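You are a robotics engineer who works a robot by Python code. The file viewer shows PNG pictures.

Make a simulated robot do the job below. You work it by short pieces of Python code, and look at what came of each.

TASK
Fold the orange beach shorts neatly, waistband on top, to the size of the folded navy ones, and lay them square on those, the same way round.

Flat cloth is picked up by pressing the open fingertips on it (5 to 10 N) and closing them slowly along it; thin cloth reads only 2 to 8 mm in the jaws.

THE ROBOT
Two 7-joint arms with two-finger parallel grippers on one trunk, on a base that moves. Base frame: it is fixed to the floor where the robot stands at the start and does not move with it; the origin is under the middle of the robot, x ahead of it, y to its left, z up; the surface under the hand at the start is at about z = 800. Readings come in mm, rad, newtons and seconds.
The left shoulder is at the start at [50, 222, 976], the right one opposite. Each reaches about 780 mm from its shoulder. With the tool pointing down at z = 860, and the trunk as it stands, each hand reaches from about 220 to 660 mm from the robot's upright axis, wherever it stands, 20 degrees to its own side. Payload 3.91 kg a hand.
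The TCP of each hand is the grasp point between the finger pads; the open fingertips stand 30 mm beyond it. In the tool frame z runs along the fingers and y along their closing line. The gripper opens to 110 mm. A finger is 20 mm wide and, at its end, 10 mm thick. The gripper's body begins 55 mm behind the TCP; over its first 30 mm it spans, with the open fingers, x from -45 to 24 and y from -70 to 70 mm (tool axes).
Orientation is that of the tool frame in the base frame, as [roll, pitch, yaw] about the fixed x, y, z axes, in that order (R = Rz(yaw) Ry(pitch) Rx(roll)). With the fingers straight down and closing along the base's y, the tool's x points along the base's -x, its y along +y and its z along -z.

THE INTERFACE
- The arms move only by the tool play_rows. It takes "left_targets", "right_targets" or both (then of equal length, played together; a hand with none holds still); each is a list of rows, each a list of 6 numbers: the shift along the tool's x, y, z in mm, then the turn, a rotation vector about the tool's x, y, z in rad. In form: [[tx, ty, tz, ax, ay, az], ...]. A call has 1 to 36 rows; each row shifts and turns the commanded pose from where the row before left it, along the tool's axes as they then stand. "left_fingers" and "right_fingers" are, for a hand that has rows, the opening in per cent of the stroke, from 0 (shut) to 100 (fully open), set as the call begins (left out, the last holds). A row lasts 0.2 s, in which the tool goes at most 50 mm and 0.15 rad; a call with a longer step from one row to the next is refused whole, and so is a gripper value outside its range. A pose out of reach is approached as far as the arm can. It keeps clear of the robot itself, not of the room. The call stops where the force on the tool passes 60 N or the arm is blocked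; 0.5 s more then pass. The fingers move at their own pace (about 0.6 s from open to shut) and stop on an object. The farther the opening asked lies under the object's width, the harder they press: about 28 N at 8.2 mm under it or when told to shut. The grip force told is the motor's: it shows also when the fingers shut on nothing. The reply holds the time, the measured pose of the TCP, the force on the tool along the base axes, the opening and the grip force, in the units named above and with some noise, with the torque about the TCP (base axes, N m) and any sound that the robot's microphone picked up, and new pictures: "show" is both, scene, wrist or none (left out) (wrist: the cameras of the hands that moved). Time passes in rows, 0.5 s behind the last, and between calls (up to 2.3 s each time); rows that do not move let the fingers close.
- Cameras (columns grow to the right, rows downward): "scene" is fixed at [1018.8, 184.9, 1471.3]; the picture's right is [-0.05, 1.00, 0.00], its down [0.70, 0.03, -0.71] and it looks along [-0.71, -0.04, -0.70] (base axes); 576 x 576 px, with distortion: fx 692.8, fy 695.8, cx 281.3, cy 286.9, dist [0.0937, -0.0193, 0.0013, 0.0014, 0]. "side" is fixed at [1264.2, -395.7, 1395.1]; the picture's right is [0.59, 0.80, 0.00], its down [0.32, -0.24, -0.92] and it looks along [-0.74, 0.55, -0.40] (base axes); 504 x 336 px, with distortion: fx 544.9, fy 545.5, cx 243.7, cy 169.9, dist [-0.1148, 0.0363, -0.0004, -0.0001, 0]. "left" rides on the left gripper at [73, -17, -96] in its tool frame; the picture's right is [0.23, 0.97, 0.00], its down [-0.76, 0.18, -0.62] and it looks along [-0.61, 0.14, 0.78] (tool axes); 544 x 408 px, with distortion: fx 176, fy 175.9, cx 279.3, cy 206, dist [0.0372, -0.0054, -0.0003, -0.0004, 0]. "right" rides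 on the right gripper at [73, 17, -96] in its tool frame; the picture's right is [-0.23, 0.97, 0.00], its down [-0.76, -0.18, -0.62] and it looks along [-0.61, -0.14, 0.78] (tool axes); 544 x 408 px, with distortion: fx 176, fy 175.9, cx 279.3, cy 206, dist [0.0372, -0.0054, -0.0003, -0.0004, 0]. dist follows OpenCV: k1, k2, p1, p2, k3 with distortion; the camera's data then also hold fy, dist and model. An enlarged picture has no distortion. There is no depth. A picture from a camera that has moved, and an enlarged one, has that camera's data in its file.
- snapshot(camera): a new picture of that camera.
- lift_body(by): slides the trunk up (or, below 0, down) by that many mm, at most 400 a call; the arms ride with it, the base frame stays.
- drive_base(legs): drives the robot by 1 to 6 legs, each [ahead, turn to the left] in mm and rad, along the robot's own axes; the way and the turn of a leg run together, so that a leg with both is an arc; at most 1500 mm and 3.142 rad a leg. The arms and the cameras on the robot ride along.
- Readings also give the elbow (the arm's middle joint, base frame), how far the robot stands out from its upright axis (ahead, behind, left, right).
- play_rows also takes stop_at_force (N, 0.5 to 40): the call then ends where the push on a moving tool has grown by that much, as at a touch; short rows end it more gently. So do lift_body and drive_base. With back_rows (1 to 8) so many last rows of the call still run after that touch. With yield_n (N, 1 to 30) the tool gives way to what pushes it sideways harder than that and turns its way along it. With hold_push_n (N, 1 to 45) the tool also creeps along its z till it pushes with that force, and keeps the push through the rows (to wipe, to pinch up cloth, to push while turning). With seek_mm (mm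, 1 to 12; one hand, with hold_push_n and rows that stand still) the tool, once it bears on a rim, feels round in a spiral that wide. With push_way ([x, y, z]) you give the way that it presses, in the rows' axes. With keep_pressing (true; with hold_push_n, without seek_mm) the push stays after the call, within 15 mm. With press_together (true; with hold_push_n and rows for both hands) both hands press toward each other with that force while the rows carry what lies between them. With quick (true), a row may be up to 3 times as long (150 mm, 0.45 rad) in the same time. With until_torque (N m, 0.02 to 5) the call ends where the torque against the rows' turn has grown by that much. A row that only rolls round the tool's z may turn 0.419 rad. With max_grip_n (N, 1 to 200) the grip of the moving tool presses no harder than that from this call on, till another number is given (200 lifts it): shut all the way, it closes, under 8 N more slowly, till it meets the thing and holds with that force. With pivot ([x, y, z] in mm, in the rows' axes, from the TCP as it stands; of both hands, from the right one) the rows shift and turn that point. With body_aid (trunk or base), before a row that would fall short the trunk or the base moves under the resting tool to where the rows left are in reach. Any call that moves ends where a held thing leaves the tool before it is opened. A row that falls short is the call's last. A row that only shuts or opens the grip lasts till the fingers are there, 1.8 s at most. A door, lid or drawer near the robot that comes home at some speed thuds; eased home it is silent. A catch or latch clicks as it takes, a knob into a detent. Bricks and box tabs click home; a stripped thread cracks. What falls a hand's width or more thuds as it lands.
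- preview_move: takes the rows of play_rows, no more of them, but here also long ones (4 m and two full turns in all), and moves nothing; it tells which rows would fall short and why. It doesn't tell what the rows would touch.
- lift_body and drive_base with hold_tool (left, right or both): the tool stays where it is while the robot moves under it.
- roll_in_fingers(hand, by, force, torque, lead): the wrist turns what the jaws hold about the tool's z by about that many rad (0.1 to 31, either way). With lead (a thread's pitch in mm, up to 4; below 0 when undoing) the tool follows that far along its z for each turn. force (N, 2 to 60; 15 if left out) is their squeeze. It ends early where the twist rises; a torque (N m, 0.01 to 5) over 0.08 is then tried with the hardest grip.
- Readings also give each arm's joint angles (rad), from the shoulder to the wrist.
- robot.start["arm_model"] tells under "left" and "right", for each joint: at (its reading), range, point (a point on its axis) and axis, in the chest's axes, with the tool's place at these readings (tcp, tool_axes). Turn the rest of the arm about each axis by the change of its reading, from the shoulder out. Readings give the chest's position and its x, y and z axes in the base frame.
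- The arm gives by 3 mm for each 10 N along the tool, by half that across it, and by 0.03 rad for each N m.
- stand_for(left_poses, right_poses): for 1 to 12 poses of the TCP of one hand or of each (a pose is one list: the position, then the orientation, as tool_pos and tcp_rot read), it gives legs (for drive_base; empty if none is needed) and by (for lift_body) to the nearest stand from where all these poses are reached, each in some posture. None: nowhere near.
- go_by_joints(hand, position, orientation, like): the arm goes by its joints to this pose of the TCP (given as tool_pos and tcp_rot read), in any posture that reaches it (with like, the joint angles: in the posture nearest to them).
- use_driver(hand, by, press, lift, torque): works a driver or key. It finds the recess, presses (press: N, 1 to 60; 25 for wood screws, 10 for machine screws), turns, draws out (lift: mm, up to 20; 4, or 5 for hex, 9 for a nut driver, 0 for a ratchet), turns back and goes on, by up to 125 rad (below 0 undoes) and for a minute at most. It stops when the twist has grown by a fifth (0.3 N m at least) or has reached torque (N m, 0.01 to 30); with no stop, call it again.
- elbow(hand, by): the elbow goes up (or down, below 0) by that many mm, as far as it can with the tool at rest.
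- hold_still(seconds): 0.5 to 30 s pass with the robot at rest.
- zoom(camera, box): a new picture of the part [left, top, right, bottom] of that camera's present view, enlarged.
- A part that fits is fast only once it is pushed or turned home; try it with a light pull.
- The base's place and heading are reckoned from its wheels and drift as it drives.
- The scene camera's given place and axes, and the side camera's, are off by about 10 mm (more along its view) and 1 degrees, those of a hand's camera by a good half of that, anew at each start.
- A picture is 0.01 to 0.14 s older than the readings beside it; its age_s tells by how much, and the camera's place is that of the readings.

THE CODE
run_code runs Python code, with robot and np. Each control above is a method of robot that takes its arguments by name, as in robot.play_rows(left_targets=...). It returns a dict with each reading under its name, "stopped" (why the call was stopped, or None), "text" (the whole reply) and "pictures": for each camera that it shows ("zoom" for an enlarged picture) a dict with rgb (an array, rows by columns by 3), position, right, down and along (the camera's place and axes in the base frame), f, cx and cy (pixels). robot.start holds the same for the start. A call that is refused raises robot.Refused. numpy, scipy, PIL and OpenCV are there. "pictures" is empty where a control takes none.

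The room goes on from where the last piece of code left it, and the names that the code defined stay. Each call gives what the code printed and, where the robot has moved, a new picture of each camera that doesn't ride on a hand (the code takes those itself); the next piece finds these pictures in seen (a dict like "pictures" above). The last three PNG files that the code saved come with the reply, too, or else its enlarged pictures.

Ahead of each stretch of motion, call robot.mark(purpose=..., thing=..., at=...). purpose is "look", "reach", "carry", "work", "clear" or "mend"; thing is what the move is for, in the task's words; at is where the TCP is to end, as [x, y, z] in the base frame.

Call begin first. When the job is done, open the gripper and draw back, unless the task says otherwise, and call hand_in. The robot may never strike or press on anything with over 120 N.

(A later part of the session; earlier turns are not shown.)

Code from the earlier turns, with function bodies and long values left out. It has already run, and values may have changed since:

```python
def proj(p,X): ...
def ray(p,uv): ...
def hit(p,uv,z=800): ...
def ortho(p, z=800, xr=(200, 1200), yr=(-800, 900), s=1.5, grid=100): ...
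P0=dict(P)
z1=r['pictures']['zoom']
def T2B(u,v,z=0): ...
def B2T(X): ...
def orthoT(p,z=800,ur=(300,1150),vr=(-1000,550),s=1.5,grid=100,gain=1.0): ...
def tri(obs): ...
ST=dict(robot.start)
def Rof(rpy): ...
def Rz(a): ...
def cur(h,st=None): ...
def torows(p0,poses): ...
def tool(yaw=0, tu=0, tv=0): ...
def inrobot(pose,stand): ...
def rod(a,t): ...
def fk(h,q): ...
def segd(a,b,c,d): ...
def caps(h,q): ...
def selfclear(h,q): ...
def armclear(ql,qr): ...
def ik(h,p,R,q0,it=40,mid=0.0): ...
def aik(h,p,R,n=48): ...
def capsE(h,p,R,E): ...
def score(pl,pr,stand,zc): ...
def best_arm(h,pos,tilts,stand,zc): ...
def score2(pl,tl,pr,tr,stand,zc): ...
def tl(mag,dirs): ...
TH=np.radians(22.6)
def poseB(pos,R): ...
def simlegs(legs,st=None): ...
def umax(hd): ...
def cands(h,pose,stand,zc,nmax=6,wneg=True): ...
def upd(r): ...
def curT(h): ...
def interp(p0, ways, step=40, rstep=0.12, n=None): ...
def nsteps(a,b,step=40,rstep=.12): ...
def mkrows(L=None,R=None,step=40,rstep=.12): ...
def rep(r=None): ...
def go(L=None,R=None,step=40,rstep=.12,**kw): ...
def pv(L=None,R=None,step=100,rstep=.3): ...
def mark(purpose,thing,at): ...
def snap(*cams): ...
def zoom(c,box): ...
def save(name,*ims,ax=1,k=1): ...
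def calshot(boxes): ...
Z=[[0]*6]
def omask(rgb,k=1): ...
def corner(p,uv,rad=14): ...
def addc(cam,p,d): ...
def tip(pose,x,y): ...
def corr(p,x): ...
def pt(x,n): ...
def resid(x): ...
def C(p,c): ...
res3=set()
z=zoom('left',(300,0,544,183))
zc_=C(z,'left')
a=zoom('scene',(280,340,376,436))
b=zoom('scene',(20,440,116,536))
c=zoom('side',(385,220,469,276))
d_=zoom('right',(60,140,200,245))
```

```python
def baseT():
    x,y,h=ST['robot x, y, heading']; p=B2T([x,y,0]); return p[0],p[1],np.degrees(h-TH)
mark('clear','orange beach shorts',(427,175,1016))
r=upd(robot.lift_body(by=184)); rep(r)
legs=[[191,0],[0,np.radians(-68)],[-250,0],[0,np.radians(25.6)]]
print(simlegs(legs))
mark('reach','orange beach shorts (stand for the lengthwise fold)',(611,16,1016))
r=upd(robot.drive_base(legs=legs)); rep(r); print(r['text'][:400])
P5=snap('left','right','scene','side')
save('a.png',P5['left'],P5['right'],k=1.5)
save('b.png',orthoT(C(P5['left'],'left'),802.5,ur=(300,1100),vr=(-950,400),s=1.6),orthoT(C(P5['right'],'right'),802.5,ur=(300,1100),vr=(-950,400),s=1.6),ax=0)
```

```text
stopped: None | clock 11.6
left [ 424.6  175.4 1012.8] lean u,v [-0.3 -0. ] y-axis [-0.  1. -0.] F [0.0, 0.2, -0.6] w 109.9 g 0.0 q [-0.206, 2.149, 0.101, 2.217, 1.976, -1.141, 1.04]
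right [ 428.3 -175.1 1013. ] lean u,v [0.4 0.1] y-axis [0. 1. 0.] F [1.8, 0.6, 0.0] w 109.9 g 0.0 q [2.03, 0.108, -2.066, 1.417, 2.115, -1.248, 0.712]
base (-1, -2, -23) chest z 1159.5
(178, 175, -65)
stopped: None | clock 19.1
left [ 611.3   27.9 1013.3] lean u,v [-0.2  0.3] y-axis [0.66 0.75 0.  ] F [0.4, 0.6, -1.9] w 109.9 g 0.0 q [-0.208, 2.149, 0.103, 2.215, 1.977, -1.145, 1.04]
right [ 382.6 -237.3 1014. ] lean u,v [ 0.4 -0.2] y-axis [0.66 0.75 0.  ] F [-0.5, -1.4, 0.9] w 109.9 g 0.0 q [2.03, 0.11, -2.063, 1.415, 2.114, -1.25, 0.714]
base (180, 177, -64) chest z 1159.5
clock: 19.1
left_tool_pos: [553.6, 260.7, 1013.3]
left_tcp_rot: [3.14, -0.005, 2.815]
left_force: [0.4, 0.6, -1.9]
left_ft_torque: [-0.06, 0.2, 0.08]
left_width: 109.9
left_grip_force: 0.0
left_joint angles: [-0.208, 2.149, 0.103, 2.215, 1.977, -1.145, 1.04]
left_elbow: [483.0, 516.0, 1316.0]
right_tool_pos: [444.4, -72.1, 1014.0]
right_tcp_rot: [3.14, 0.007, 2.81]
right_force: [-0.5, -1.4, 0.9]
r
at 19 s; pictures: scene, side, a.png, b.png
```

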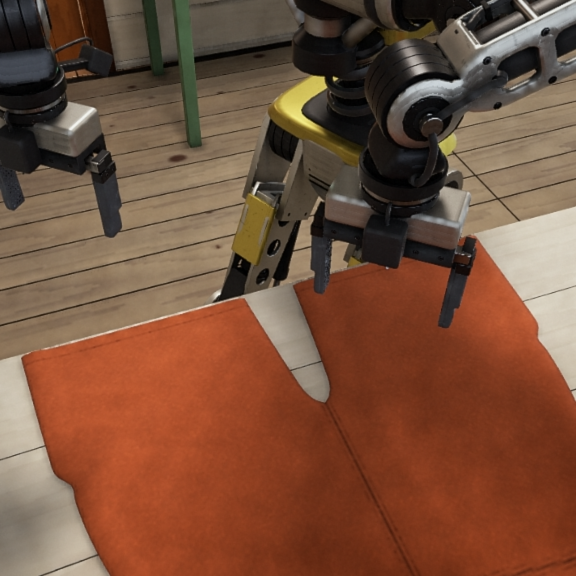

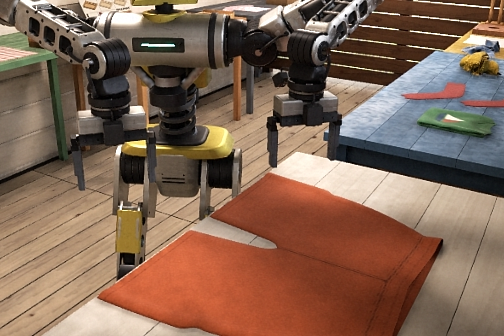

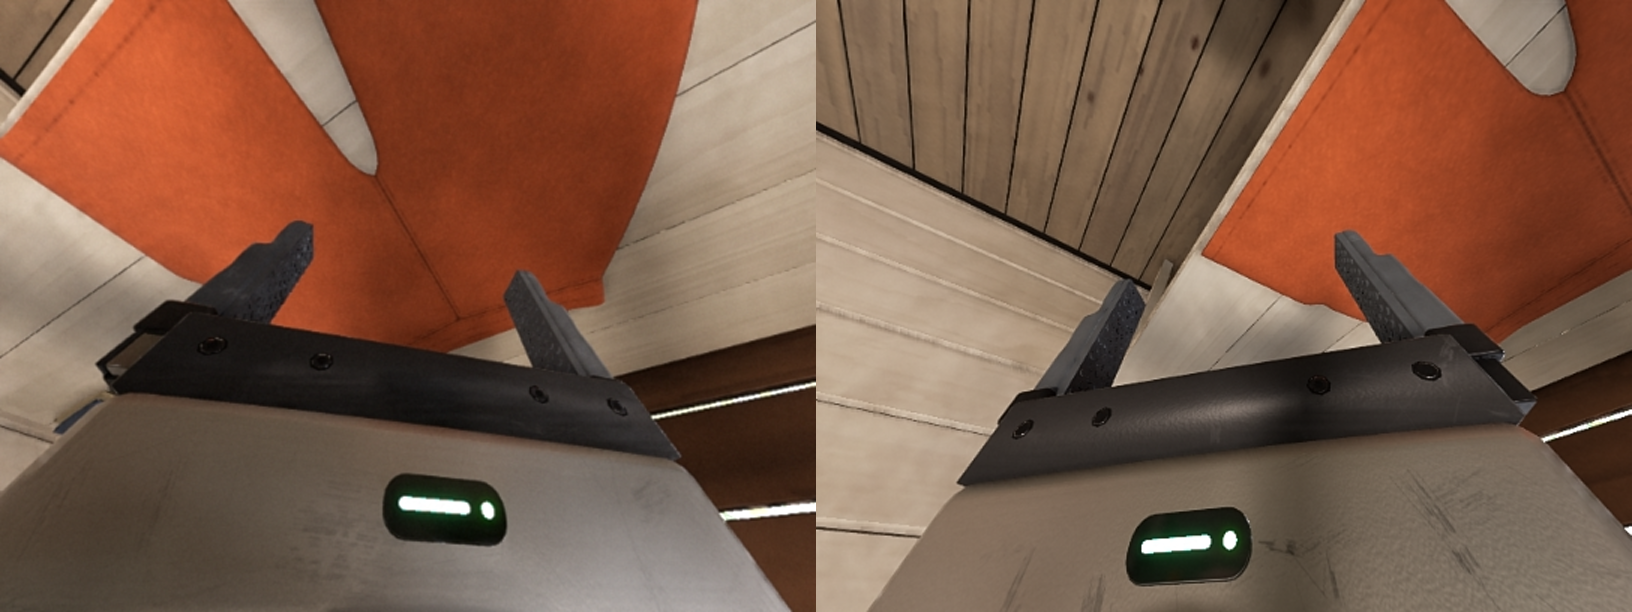

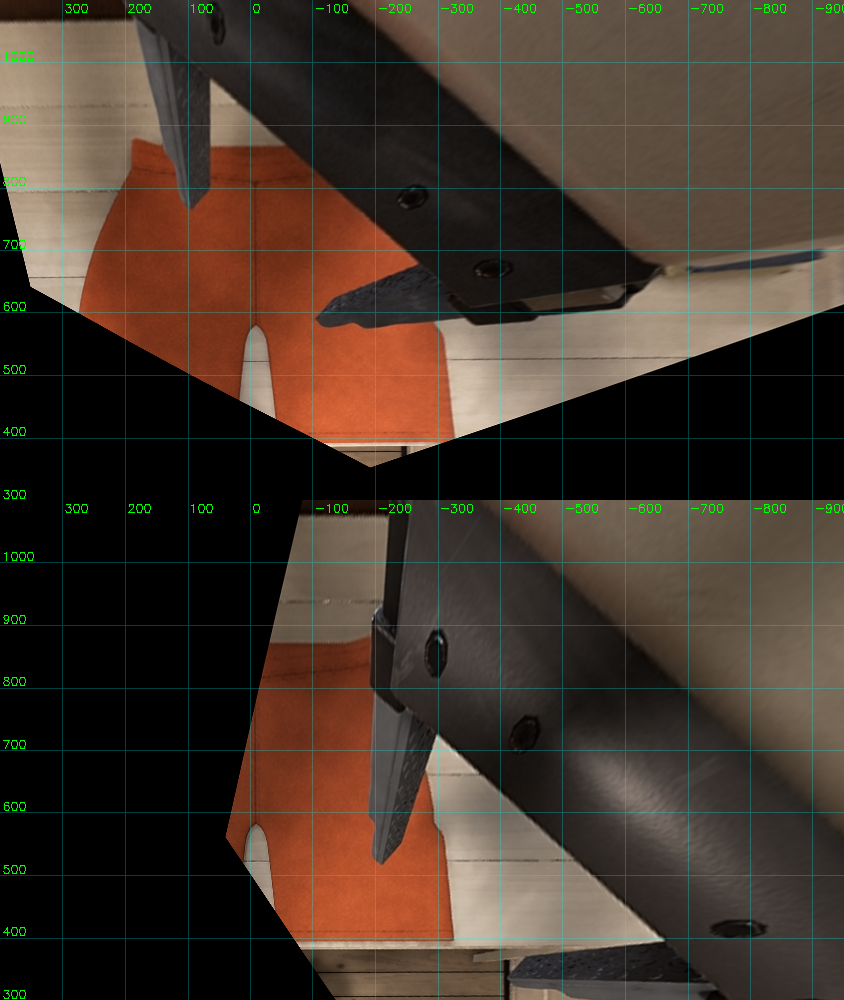

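```python
ZC=ST['chest position'][2]; S0=baseT(); print(S0,ZC)
def fromrobot(p,R,stand,zc): 
    M=Rz(np.radians(stand[2])); return M@p+[stand[0],stand[1],zc],M@R
pre=((825,-165,905),tool(0,25))
p,R=inrobot(pre,S0); q,E,W=aik('left',p-[0,0,ZC],R,36)
q0=np.array(ST['left_joint angles'])
for qi,Ei in zip(q,E):
    if qi[5]<0: print(qi.round(2),Ei.round())
print(pv([pre],None))
```

```text
(np.float64(180.40015750083094), np.float64(177.0702492619113), np.float64(-63.85296124941928)) 1159.5
[ 0.88  0.28  0.02  1.03 -0.18 -1.66  0.86] [ 284.  306. -166.]
[ 0.89  0.37 -0.14  1.03 -0.02 -1.67  0.95] [ 279.  326. -160.]
[ 0.91  0.45 -0.3   1.03  0.14 -1.66  1.04] [ 276.  346. -151.]
[ 0.95  0.53 -0.47  1.03  0.3  -1.64  1.12] [ 273.  364. -139.]
[ 1.    0.6  -0.65  1.03  0.46 -1.61  1.21] [ 271.  380. -124.]
[ 1.07  0.66 -0.84  1.03  0.61 -1.57  1.28] [ 270.  394. -106.]
[ 1.16  0.71 -1.05  1.03  0.76 -1.51  1.35] [271. 404. -86.]
[ 1.26  0.75 -1.27  1.03  0.9  -1.45  1.41] [273. 410. -65.]
[ 1.38  0.76 -1.5   1.03  1.05 -1.37  1.46] [275. 413. -43.]
[ 1.49  0.76 -1.74  1.03  1.19 -1.3   1.5 ] [279. 412. -21.]
[ 1.6   0.73 -1.96  1.03  1.33 -1.21  1.53] [284. 408.  -0.]
[ 1.7   0.69 -2.18  1.03  1.48 -1.13  1.54] [289. 400.  20.]
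[ 1.78  0.64 -2.38  1.03  1.63 -1.04  1.54] [295. 388.  38.]
[ 1.81 -0.06  2.45  1.03 -2.64 -0.66  0.69] [344. 216.  55.]
[ 1.75 -0.12  2.3   1.03 -2.4  -0.71  0.58] [345. 200.  39.]
[ 1.68 -0.17  2.13  1.03 -2.19 -0.78  0.49] [346. 187.  22.]
[ 1.6  -0.21  1.97  1.03 -1.99 -0.85  0.43] [345. 177.   2.]
[ 1.52 -0.24  1.79  1.03 -1.82 -0.93  0.4 ] [344. 171. -19.]
[ 1.43 -0.25  1.62  1.03 -1.66 -1.02  0.38] [341. 168. -41.]
[ 1.35 -0.25  1.45  1.03 -1.51 -1.11  0.38] [337. 168. -63.]
[ 1.26 -0.23  1.27  1.03 -1.36 -1.19  0.39] [332. 173. -84.]
[ 1.18 -0.2   1.1   1.03 -1.22 -1.28  0.42] [ 327.  181. -104.]
[ 1.11 -0.15  0.94  1.03 -1.08 -1.36  0.45] [ 321.  192. -122.]
[ 1.04 -0.1   0.78  1.03 -0.93 -1.43  0.5 ] [ 315.  207. -137.]
[ 0.99 -0.03  0.62  1.03 -0.79 -1.5   0.56] [ 308.  224. -150.]
[ 0.95  0.04  0.47  1.03 -0.64 -1.56  0.63] [ 302.  243. -160.]
[ 0.91  0.12  0.32  1.03 -0.49 -1.6   0.7 ] [ 295.  263. -165.]
[ 0.89  0.2   0.17  1.03 -0.33 -1.64  0.78] [ 289.  284. -167.]
left hand would fall short: row 4 (row 4: joint 1, 2 at its end (1 is at the shoulder); short by 28.0 mm and 0.07 rad; another posture of the arm reaches the last pose; with body_aid the robot looks for a place from which the rows are in reach)
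None
at 19 s; pictures: scene, side
```

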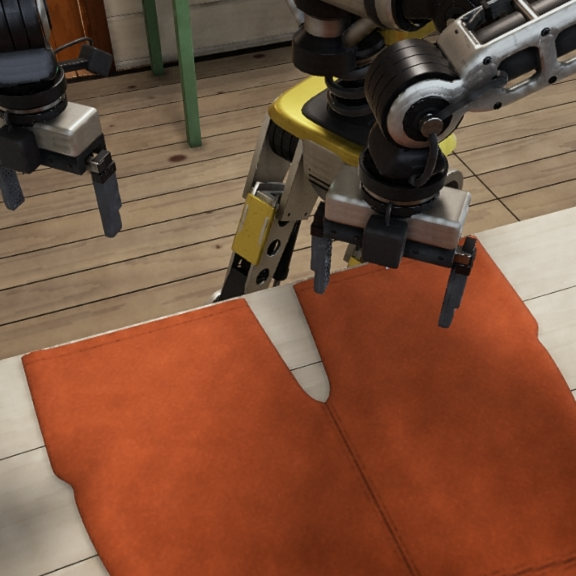

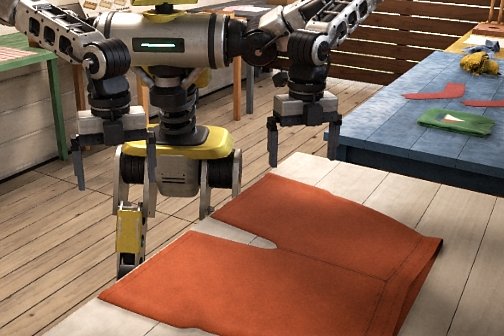

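```python
def tool2(yaw,mag,side=0):
    return tool(yaw,mag*np.cos(np.radians(yaw))-side*np.sin(np.radians(yaw)),mag*np.sin(np.radians(yaw))+side*np.cos(np.radians(yaw)))
mid=((770,-110,1000),tool2(-35,27))
p,R=inrobot(mid,S0); q,E,W=aik('left',p-[0,0,ZC],R,36)
for qi,Ei in zip(q,E):
    if qi[5]<0 and qi[2]<0:
        path=np.array([fromrobot(*fk('left',q0+(qi-q0)*t)[:2],S0,ZC)[0] for t in np.linspace(0,1,21)])
        a,b=path[0],path[-1]; dev=np.linalg.norm(np.cross(path-a,(b-a)/np.linalg.norm(b-a)),axis=1).max()
        print(qi.round(2),Ei.round(),'dev',round(dev),'minz',path[:,2].min().round(),'maxz',path[:,2].max().round())
```

```text
[ 0.69  0.58 -0.06  1.7   0.38 -1.94  0.5 ] [ 225.  385. -179.] dev 87 minz 998.0 maxz 1032.0
[ 0.71  0.71 -0.19  1.7   0.54 -1.88  0.63] [ 214.  414. -160.] dev 83 minz 996.0 maxz 1027.0
[ 0.76  0.84 -0.34  1.7   0.68 -1.81  0.74] [ 205.  439. -135.] dev 82 minz 993.0 maxz 1024.0
[ 0.85  0.95 -0.52  1.7   0.81 -1.71  0.84] [ 197.  459. -107.] dev 83 minz 989.0 maxz 1022.0
[ 0.99  1.06 -0.76  1.7   0.94 -1.61  0.93] [190. 475. -75.] dev 85 minz 984.0 maxz 1021.0
[ 1.22  1.14 -1.08  1.7   1.05 -1.5   1.  ] [186. 485. -40.] dev 88 minz 977.0 maxz 1020.0
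[ 1.53  1.17 -1.48  1.7   1.15 -1.38  1.06] [184. 489.  -4.] dev 90 minz 965.0 maxz 1018.0
[ 1.85  1.16 -1.9   1.7   1.25 -1.26  1.11] [183. 487.  32.] dev 87 minz 950.0 maxz 1017.0
[ 2.12  1.09 -2.25  1.7   1.35 -1.13  1.15] [185. 480.  67.] dev 80 minz 935.0 maxz 1015.0
[ 2.29  1.   -2.53  1.7   1.45 -1.    1.18] [189. 467. 100.] dev 89 minz 921.0 maxz 1014.0
at 19 s; pictures: none, as the robot has not moved
```

```python
mark('reach','orange beach shorts (right end of the waistband)',(845,-170,833))
pb=poseB(*mid)
r=upd(robot.go_by_joints(hand='left',position=pb[:3],orientation=pb[3:],like=[0.99,1.06,-0.76,1.7,0.94,-1.61,0.93])); rep(r)
P6=snap('left')
save('a.png',P6['left'],k=2)
save('b.png',orthoT(C(P6['left'],'left'),802.5,ur=(300,1100),vr=(-950,400),s=1.3))
```

```text
stopped: None | clock 21.9
left [ 769.7 -110.4 1000.4] lean u,v [ 21.8 -14.9] y-axis [0.57 0.82 0.  ] F [0.1, 3.0, -1.4] w 109.9 g 0.0 q [0.972, 1.045, -0.728, 1.689, 0.92, -1.623, 0.908]
right [ 382.7 -237.5 1013.9] lean u,v [ 0.4 -0.2] y-axis [0.66 0.75 0.  ] F [-0.5, -1.8, -0.1] w 109.9 g 0.0 q [2.03, 0.11, -2.063, 1.415, 2.114, -1.25, 0.714]
base (180, 177, -64) chest z 1159.6
at 22 s; pictures: scene, side, a.png, b.png
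```

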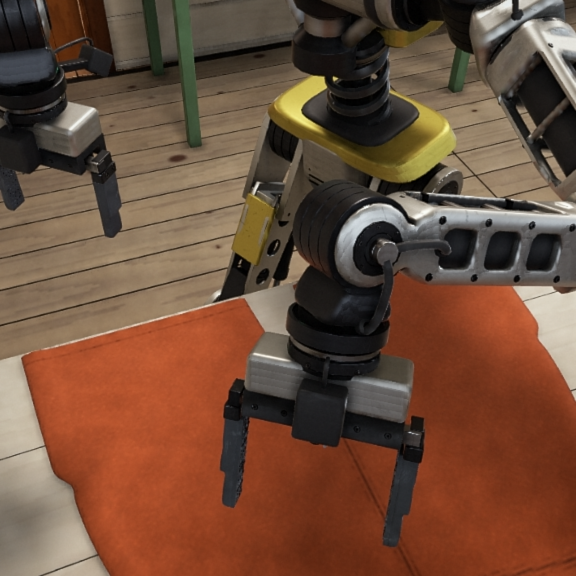

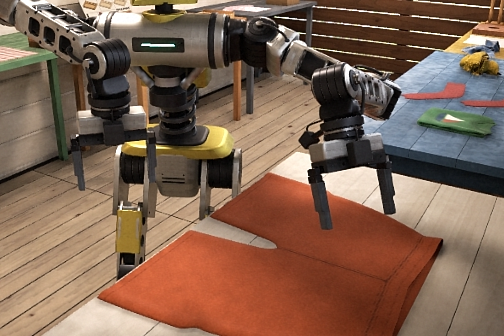

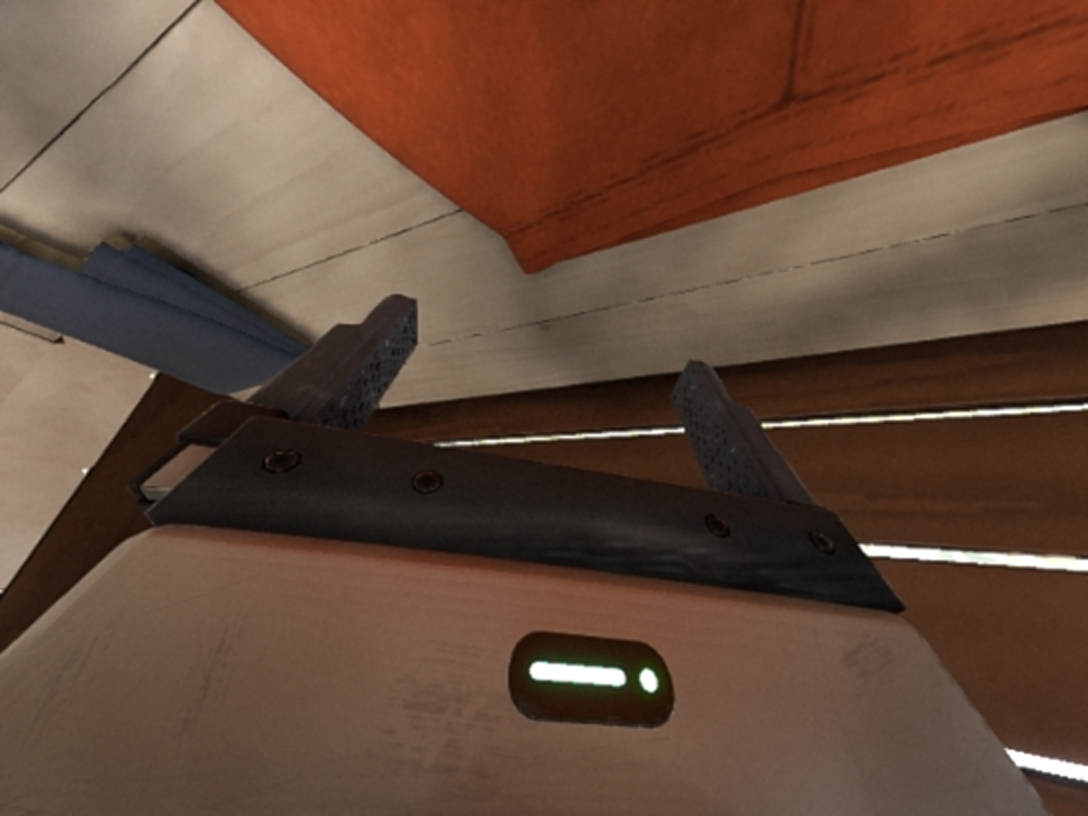

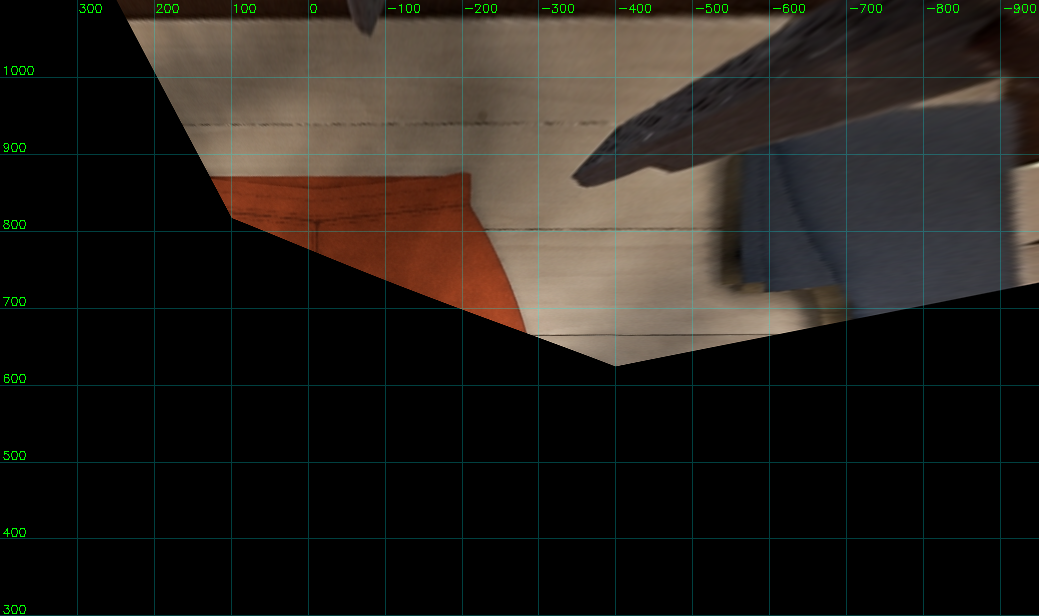

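```python
zn=zoom('left',(0,90,170,217)); zw=zoom('left',(210,70,330,160))
save('a.png',np.clip(zn['rgb']*1.6,0,255).astype(np.uint8),zw,k=1.4)
# height of the navy top from the two views of the waistband corner / right edge
ims=[]
for zz in (820,835,850):
    ims.append(np.vstack([orthoT(C(zn,'left'),zz,ur=(600,1000),vr=(-900,-450),s=1,grid=50,gain=1.7),orthoT(C(z1,'left'),zz,ur=(600,1000),vr=(-900,-450),s=1,grid=50,gain=1.5)]))
save('b.png',*ims)
save('c.png',orthoT(C(zw,'left'),808,ur=(760,920),vr=(-280,-80),s=.3,grid=20,gain=1.4))
```

```text
at 22 s; pictures: a.png, b.png, c.png
```

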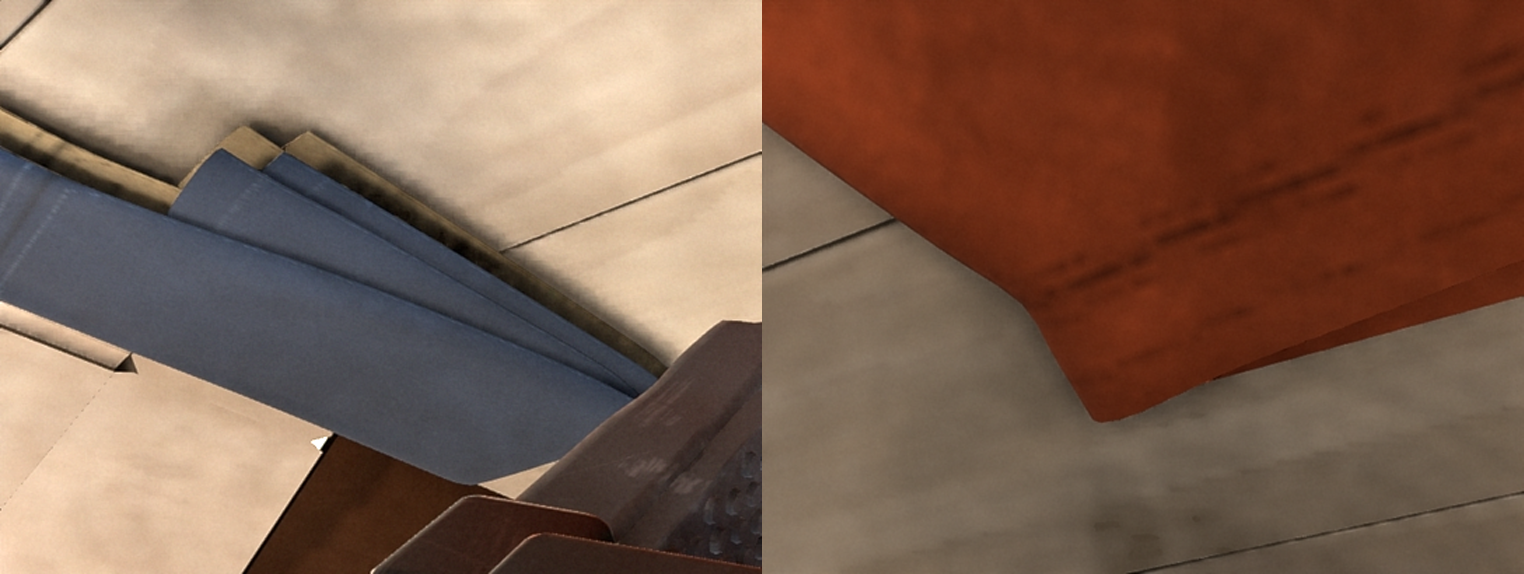

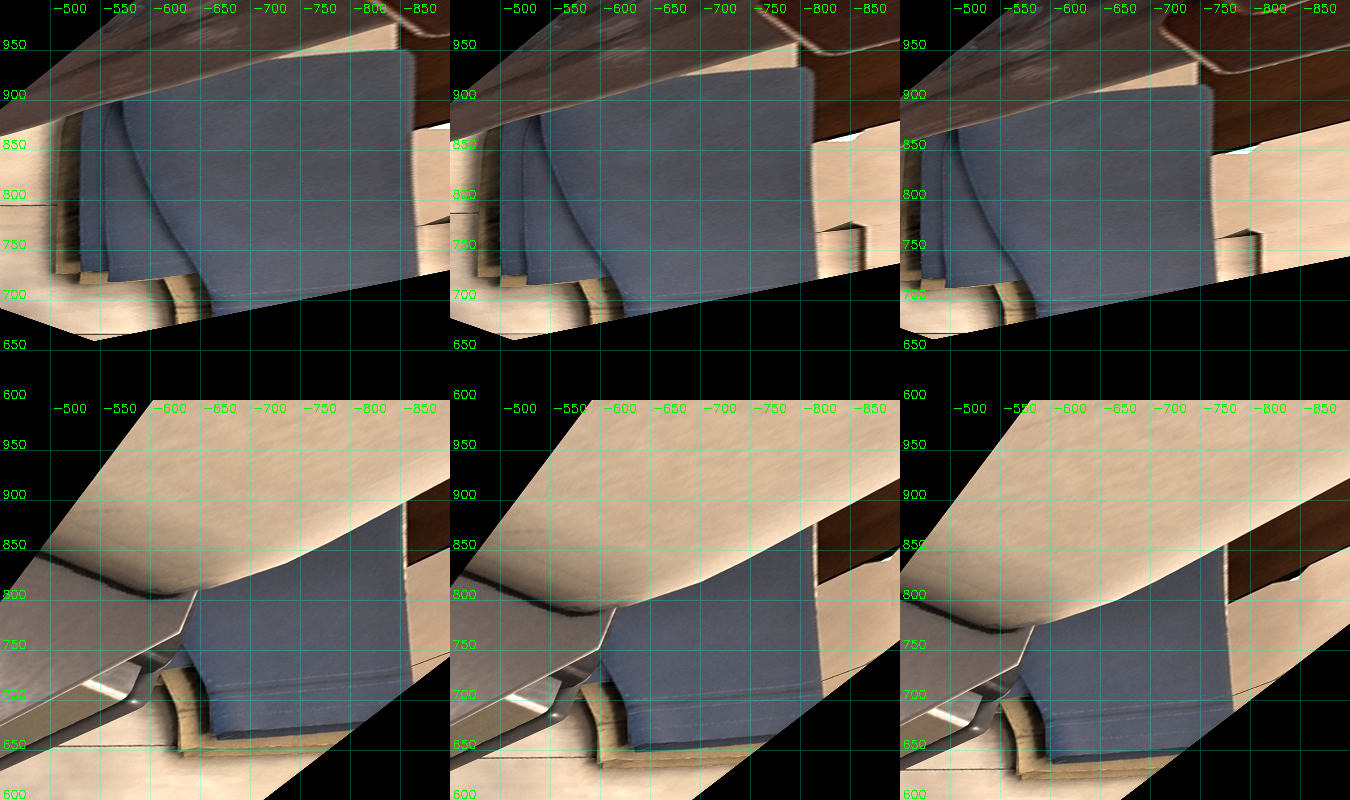

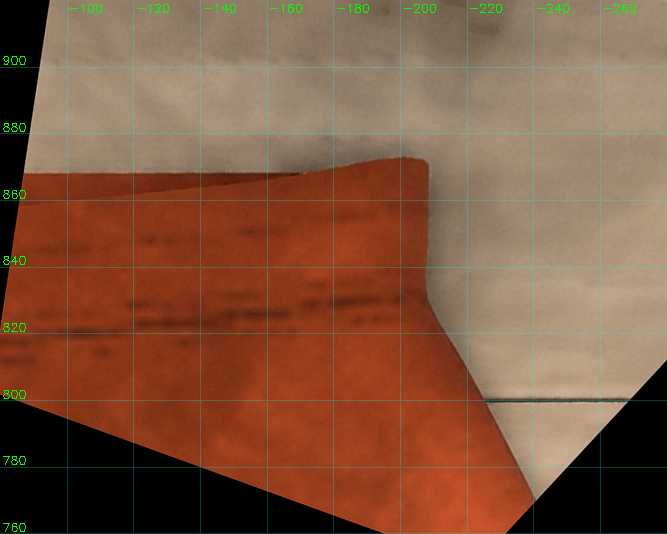

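```python
VC=-10.
def tcp_from_tip(tipT,R): return np.array(tipT,float)-30*R[:,2]
def foldpose(phi,r,u,R,z0=803,k45=.86,k90=.95):
    k=np.interp(np.degrees(phi),[0,20,45,70,90,110,135,160,180],[1,.9,k45,.9,k90,.9,k45,.9,1])
    return tcp_from_tip((u,VC-r*k*np.cos(phi),z0+r*k*np.sin(phi)),R),R
def emul(pose,stand):
    p,R=inrobot(pose,stand); return fromrobot(p,R,baseT(),0)
S0=baseT(); E0=(S0[0]+25,S0[1]-2,-5)
L=[((832,-181,868),tool(0,20)),((840,-181,834),tool(0,20))];R=[((419,-297,868),tool()),((419,-297,832),tool())]
for a in (30,60,90):
    L.append(foldpose(np.radians(a),152,848,tool(0,20)));R.append(foldpose(np.radians(a),268,419,tool()))
for hd in (-45,-25,-5):
    st=(S0[0],S0[1],hd); L.append(emul(L[4],st));R.append(emul(R[4],st))
for a in (90,110,130,150,165,180):
    L.append(emul(foldpose(np.radians(a),152,848,tool(0,25,-10*(a-90)/90),z0=812),E0));R.append(emul(foldpose(np.radians(a),268,419,tool(),z0=812),E0))
rows=mkrows(L,R,step=400,rstep=1); print(len(rows['left_targets']))
print(robot.preview_move(**rows)['text'])
```

```text
14
left hand would fall short: row 8, 9, 10 (row 8: the arm is stretched; short by 203.0 mm and 0.297 rad; another posture of the arm reaches the last pose; with body_aid the robot looks for a place from which the rows are in reach)
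at 22 s; pictures: scene, side
```

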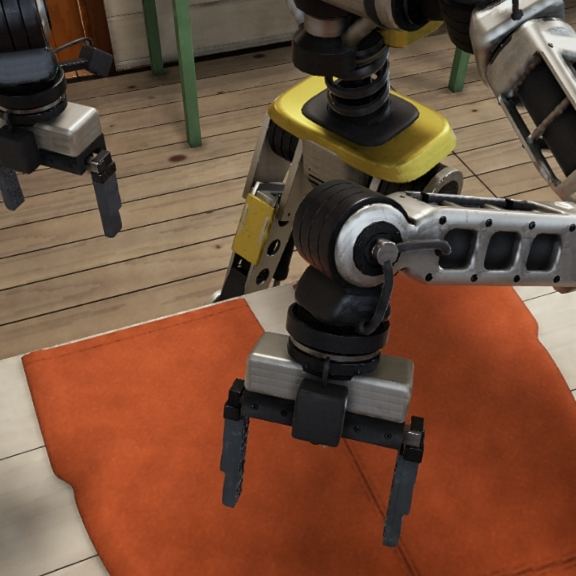

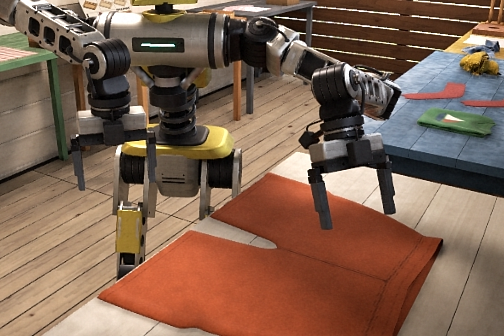

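```python
def sc(pl,pr,st,zc):
    a=cands('left',pl,st,zc); b=cands('right',pr,st,zc)
    if not a: return 'L'
    if not b: return 'R'
    best=-99
    for x in a:
        for y in b:
            if min(x[0],y[0])<=best: continue
            c=min(segd(i[0],i[1],j[0],j[1])-i[2]-j[2] for i in x[2] for j in y[2]); best=max(best,min(x[0],y[0],c))
    return '%d'%best
hs=list(range(-65,6,5))
for (du,dv) in ((0,0),(20,-5)):
  print('du',du,'     ',' '.join('%4d'%h for h in hs))
  for a in (0,30,60,75,90,100,110,120,130,140,150,165,180):
    tu=20+min(a,90)/90*12
    pl=foldpose(np.radians(a),152,848,tool(0,tu,-12*min(a,90)/90),z0=803+a/20);pr=foldpose(np.radians(a),268,419,tool(),z0=803+a/20)
    print('%4d       '%a,' '.join('%4s'%sc(pl,pr,(S0[0]+du,S0[1]+dv,h),ZC) for h in hs))
```

```text
du 0        -65  -60  -55  -50  -45  -40  -35  -30  -25  -20  -15  -10   -5    0    5
   0          59   25    L    L    L    L    L    L    L    L    L    L    L    L    L
  30         112  139  107   70   32    L    L    L    L    L    L    L    L    L    L
  60          97  123  144  164  150  112   72   33    L    L    L    L    L    L    L
  75          80  104  126  148  146  140  131   96   56   17    L    L    L    L    L
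  90          55   76   96  103  103  101   97   91   84   74   42    3    L    L    L
 100          33   48   60   69   72   72   71   69   64   58   51   32    L    L    L
 110           0   15   29   38   43   46   48   48   47   44   39   34   17    L    L
 120           R    R    4   12   19   24   28   31   33   33   32   29   25    L    L
 130           R    R    R   -1    6   12   18   23   27   29   30   30   29   13    L
 140           R    R    R    R    R   12   18   24   29   33   36   38   39   25    L
 150           R    R    R    R    R    R   13   25   36   46   50   53   56   33    L
 165           R    R    R    R    R    R    R    7   24   41   56   65   60   37    L
 180           R    R    R    R    R    R    R    R   12   28   44   61   58   31    L
du 20        -65  -60  -55  -50  -45  -40  -35  -30  -25  -20  -15  -10   -5    0    5
   0          92   58   22    L    L    L    L    L    L    L    L    L    L    L    L
  30         129  154  141  104   66   27    L    L    L    L    L    L    L    L    L
  60         111  136  156  159  164  147  108   68   29    L    L    L    L    L    L
  75          93  116  132  133  128  121  112  101   88   53   15    L    L    L    L
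  90          59   71   80   87   85   83   78   72   64   54   43   31    L    L    L
 100          20   33   45   53   54   54   52   49   44   38   30   21   11    L    L
 110         -13    1   14   21   25   27   28   28   26   23   19   13    6   -1    L
 120           R  -21  -10   -3    1    6    9   12   13   13   11    9    5    0    L
 130           R    R    R  -16   -9   -3    1    5    8   10   11   11   10    8    5
 140           R    R    R    R    R   -2    4    9   13   17   20   22   23   23   22
 150           R    R    R    R    R    R   -5    6   16   25   33   39   41   43   35
 165           R    R    R    R    R    R    R    R   17   28   37   46   52   58   39
 180           R    R    R    R    R    R    R    R   11   25   40   55   67   58   33
at 22 s; pictures: none, as the robot has not moved
```

```python
mark('reach','orange beach shorts (right hem corner and right end of the waistband)',(841,-181,834))
r=go([((832,-181,868),tool(0,20))],[((419,-297,866),tool())],step=35,left_fingers=35,right_fingers=35,show='wrist')
P7=dict(r['pictures'])
za=zoom('left',(190,60,370,195)); zb=zoom('right',(190,60,370,195))
save('a.png',P7['left'],P7['right'],k=1.4)
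save('b.png',orthoT(C(P7['left'],'left'),808,ur=(760,920),vr=(-260,-100),s=.3,grid=20,gain=1.3),orthoT(C(P7['right'],'right'),804,ur=(360,520),vr=(-380,-220),s=.3,grid=20,gain=1.3))
```

```text
stopped: None | clock 23.8
left [ 832.7 -181.1  868.3] lean u,v [20.2 -0. ] y-axis [-0.  1. -0.] F [-0.4, 0.3, 0.2] w 38.5 g 0.1 q [1.121, 0.536, -0.822, 0.7, 0.625, -1.426, 1.155]
right [ 418.9 -296.6  865.5] lean u,v [0.2 0.2] y-axis [-0.  1.  0.] F [-1.2, -0.9, 0.3] w 38.8 g 0.1 q [1.587, -0.056, -2.073, 0.901, 1.918, -1.192, -0.232]
base (180, 177, -64) chest z 1159.9
at 24 s; pictures: scene, side, a.png, b.png
```

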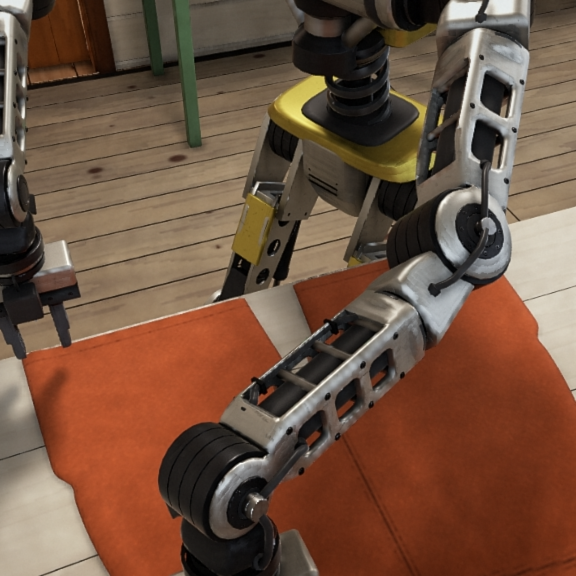

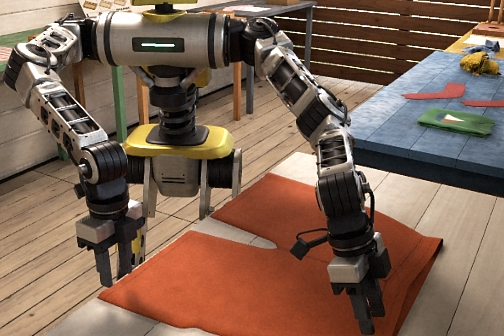

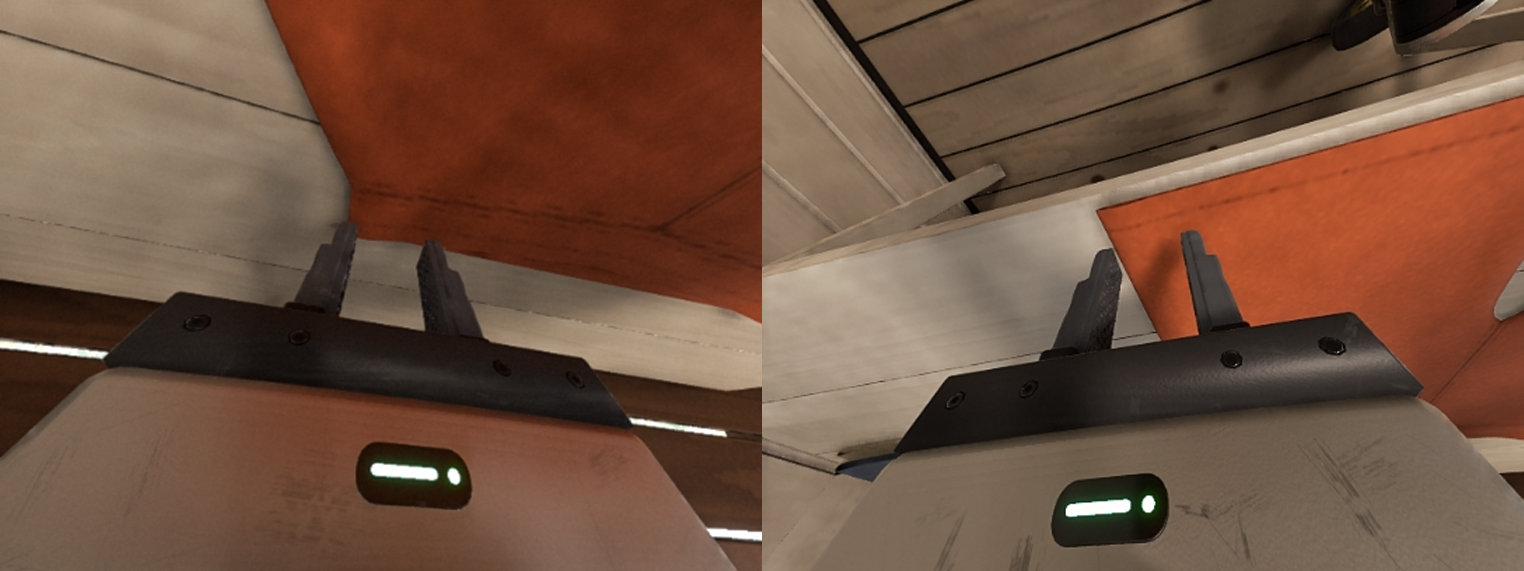

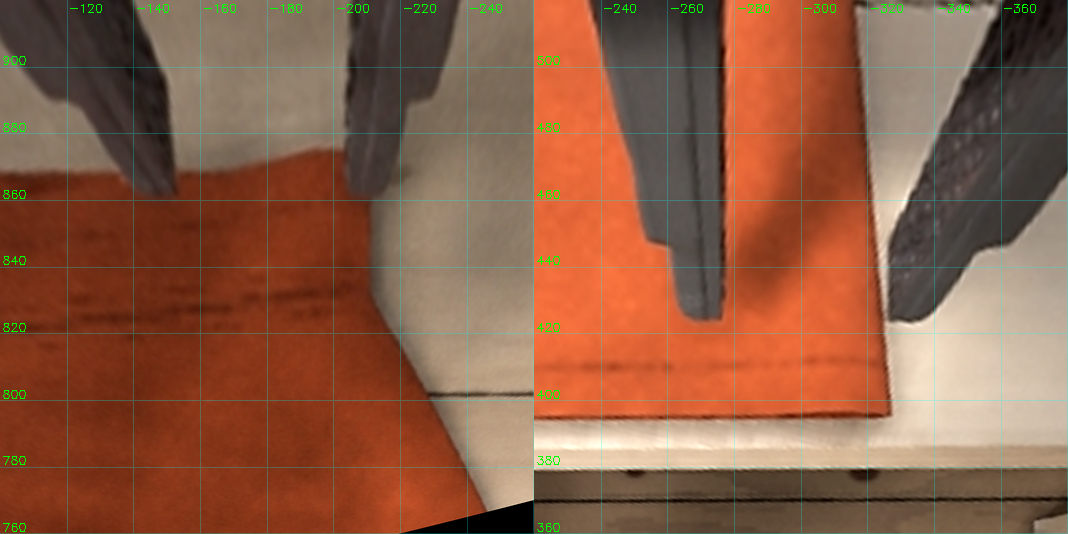

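```python
r=go([((843,-182,838),tool(0,20))],[((413,-297,835.5),tool())],step=15)
r=upd(robot.play_rows(left_targets=Z*5,right_targets=Z*5,hold_push_n=7,show='wrist')); rep(r)
za=zoom('left',(200,100,360,220)); zb=zoom('right',(200,100,360,220))
save('a.png',za,zb,k=1.3)
```

```text
stopped: None | clock 24.9
left [ 842.3 -182.4  838.1] lean u,v [19.8 -0. ] y-axis [0. 1. 0.] F [-0.5, 0.9, 0.7] w 38.5 g 0.4 q [1.145, 0.457, -0.824, 0.476, 0.614, -1.292, 1.079]
right [ 412.6 -297.4  835.8] lean u,v [-0.4 -0.2] y-axis [-0.  1. -0.] F [1.0, -0.4, 1.5] w 38.8 g 0.0 q [1.539, -0.066, -2.119, 0.874, 1.913, -1.145, -0.239]
base (180, 177, -64) chest z 1160.0
stopped: None | clock 26.1
left [ 843.2 -182.5  836.8] lean u,v [19.9 -0.1] y-axis [ 0.  1. -0.] F [-2.9, 0.1, 6.1] w 38.5 g 0.2 q [1.155, 0.442, -0.822, 0.433, 0.613, -1.271, 1.063]
right [ 412.7 -297.4  832.7] lean u,v [-0.3 -0.2] y-axis [ 0.  1. -0.] F [-0.6, -0.2, 5.7] w 38.8 g 0.2 q [1.525, -0.073, -2.117, 0.853, 1.909, -1.145, -0.248]
base (180, 177, -64) chest z 1160.1
at 26 s; pictures: scene, side, a.png
```

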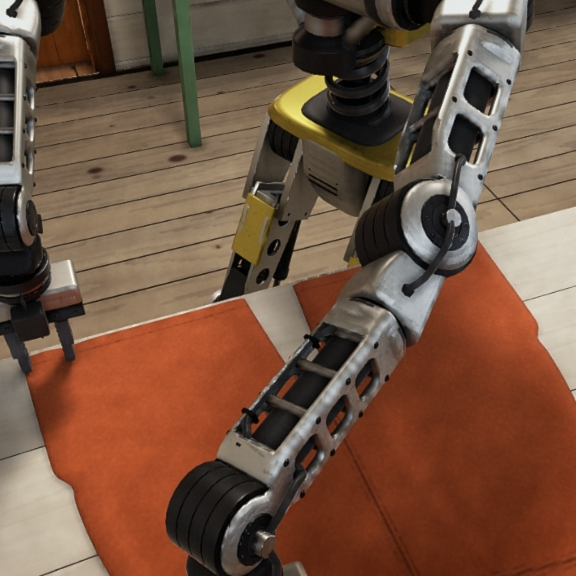

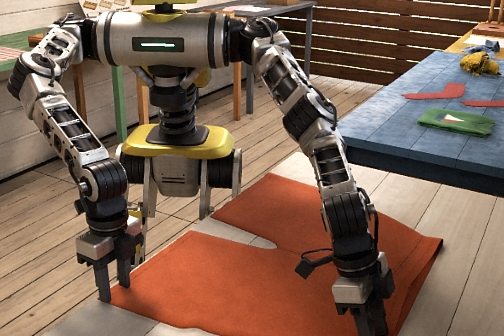

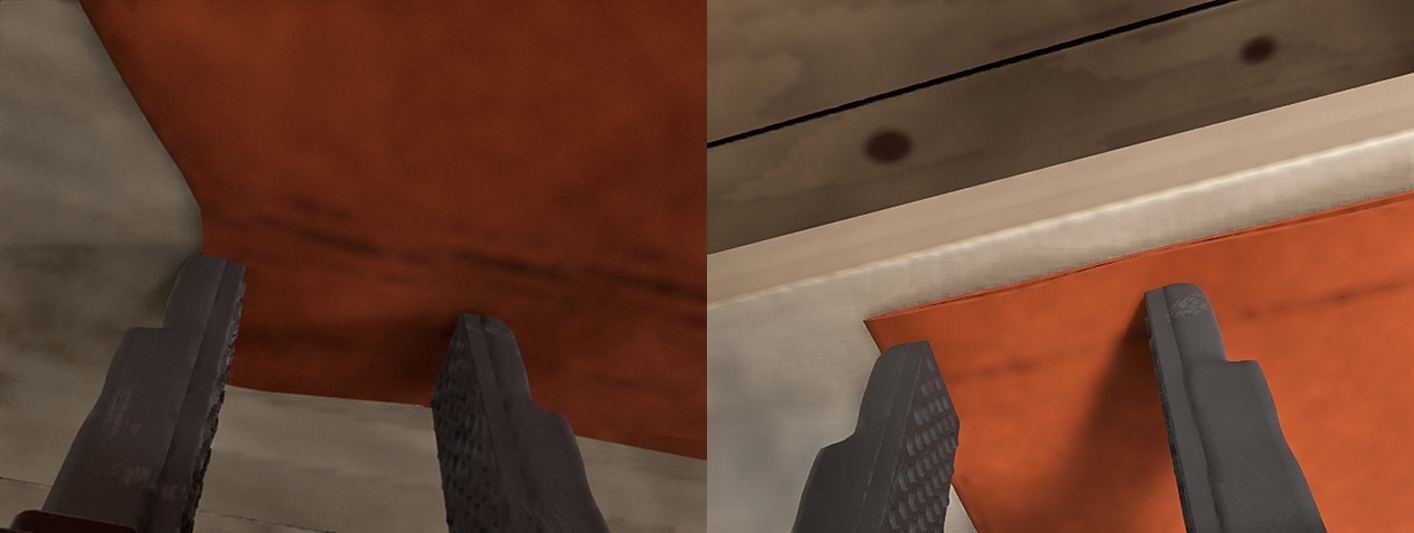

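```python
mark('work','orange beach shorts (pinch up the right corners)',(843,-166,837))
rows=[[0,3.5,0,0,0,0]]*4+Z*4
r=upd(robot.play_rows(left_targets=rows,right_targets=rows,left_fingers=0,right_fingers=0,hold_push_n=7,max_grip_n=7.5,show='wrist')); rep(r)
za=zoom('left',(200,100,360,220)); zb=zoom('right',(200,100,360,220))
zs=zoom('scene',(0,290,130,420)); zd=zoom('side',(70,250,190,330))
save('a.png',za,zb,k=1.3); save('b.png',zs,zd)
```

```text
stopped: None | clock 28.6
left [ 843.6 -169.5  836.6] lean u,v [20.  -0.5] y-axis [ 0.01  1.   -0.01] F [-0.4, -0.5, 7.2] w 9.8 g 11.0 q [1.082, 0.525, -0.805, 0.614, 0.621, -1.325, 1.11]
right [ 413.5 -283.2  832.5] lean u,v [0.1 0.1] y-axis [0. 1. 0.] F [1.3, 0.7, 7.4] w 7.3 g 5.6 q [1.541, -0.059, -2.115, 0.934, 1.892, -1.124, -0.185]
base (180, 177, -64) chest z 1160.1
at 29 s; pictures: scene, side, a.png, b.png
```

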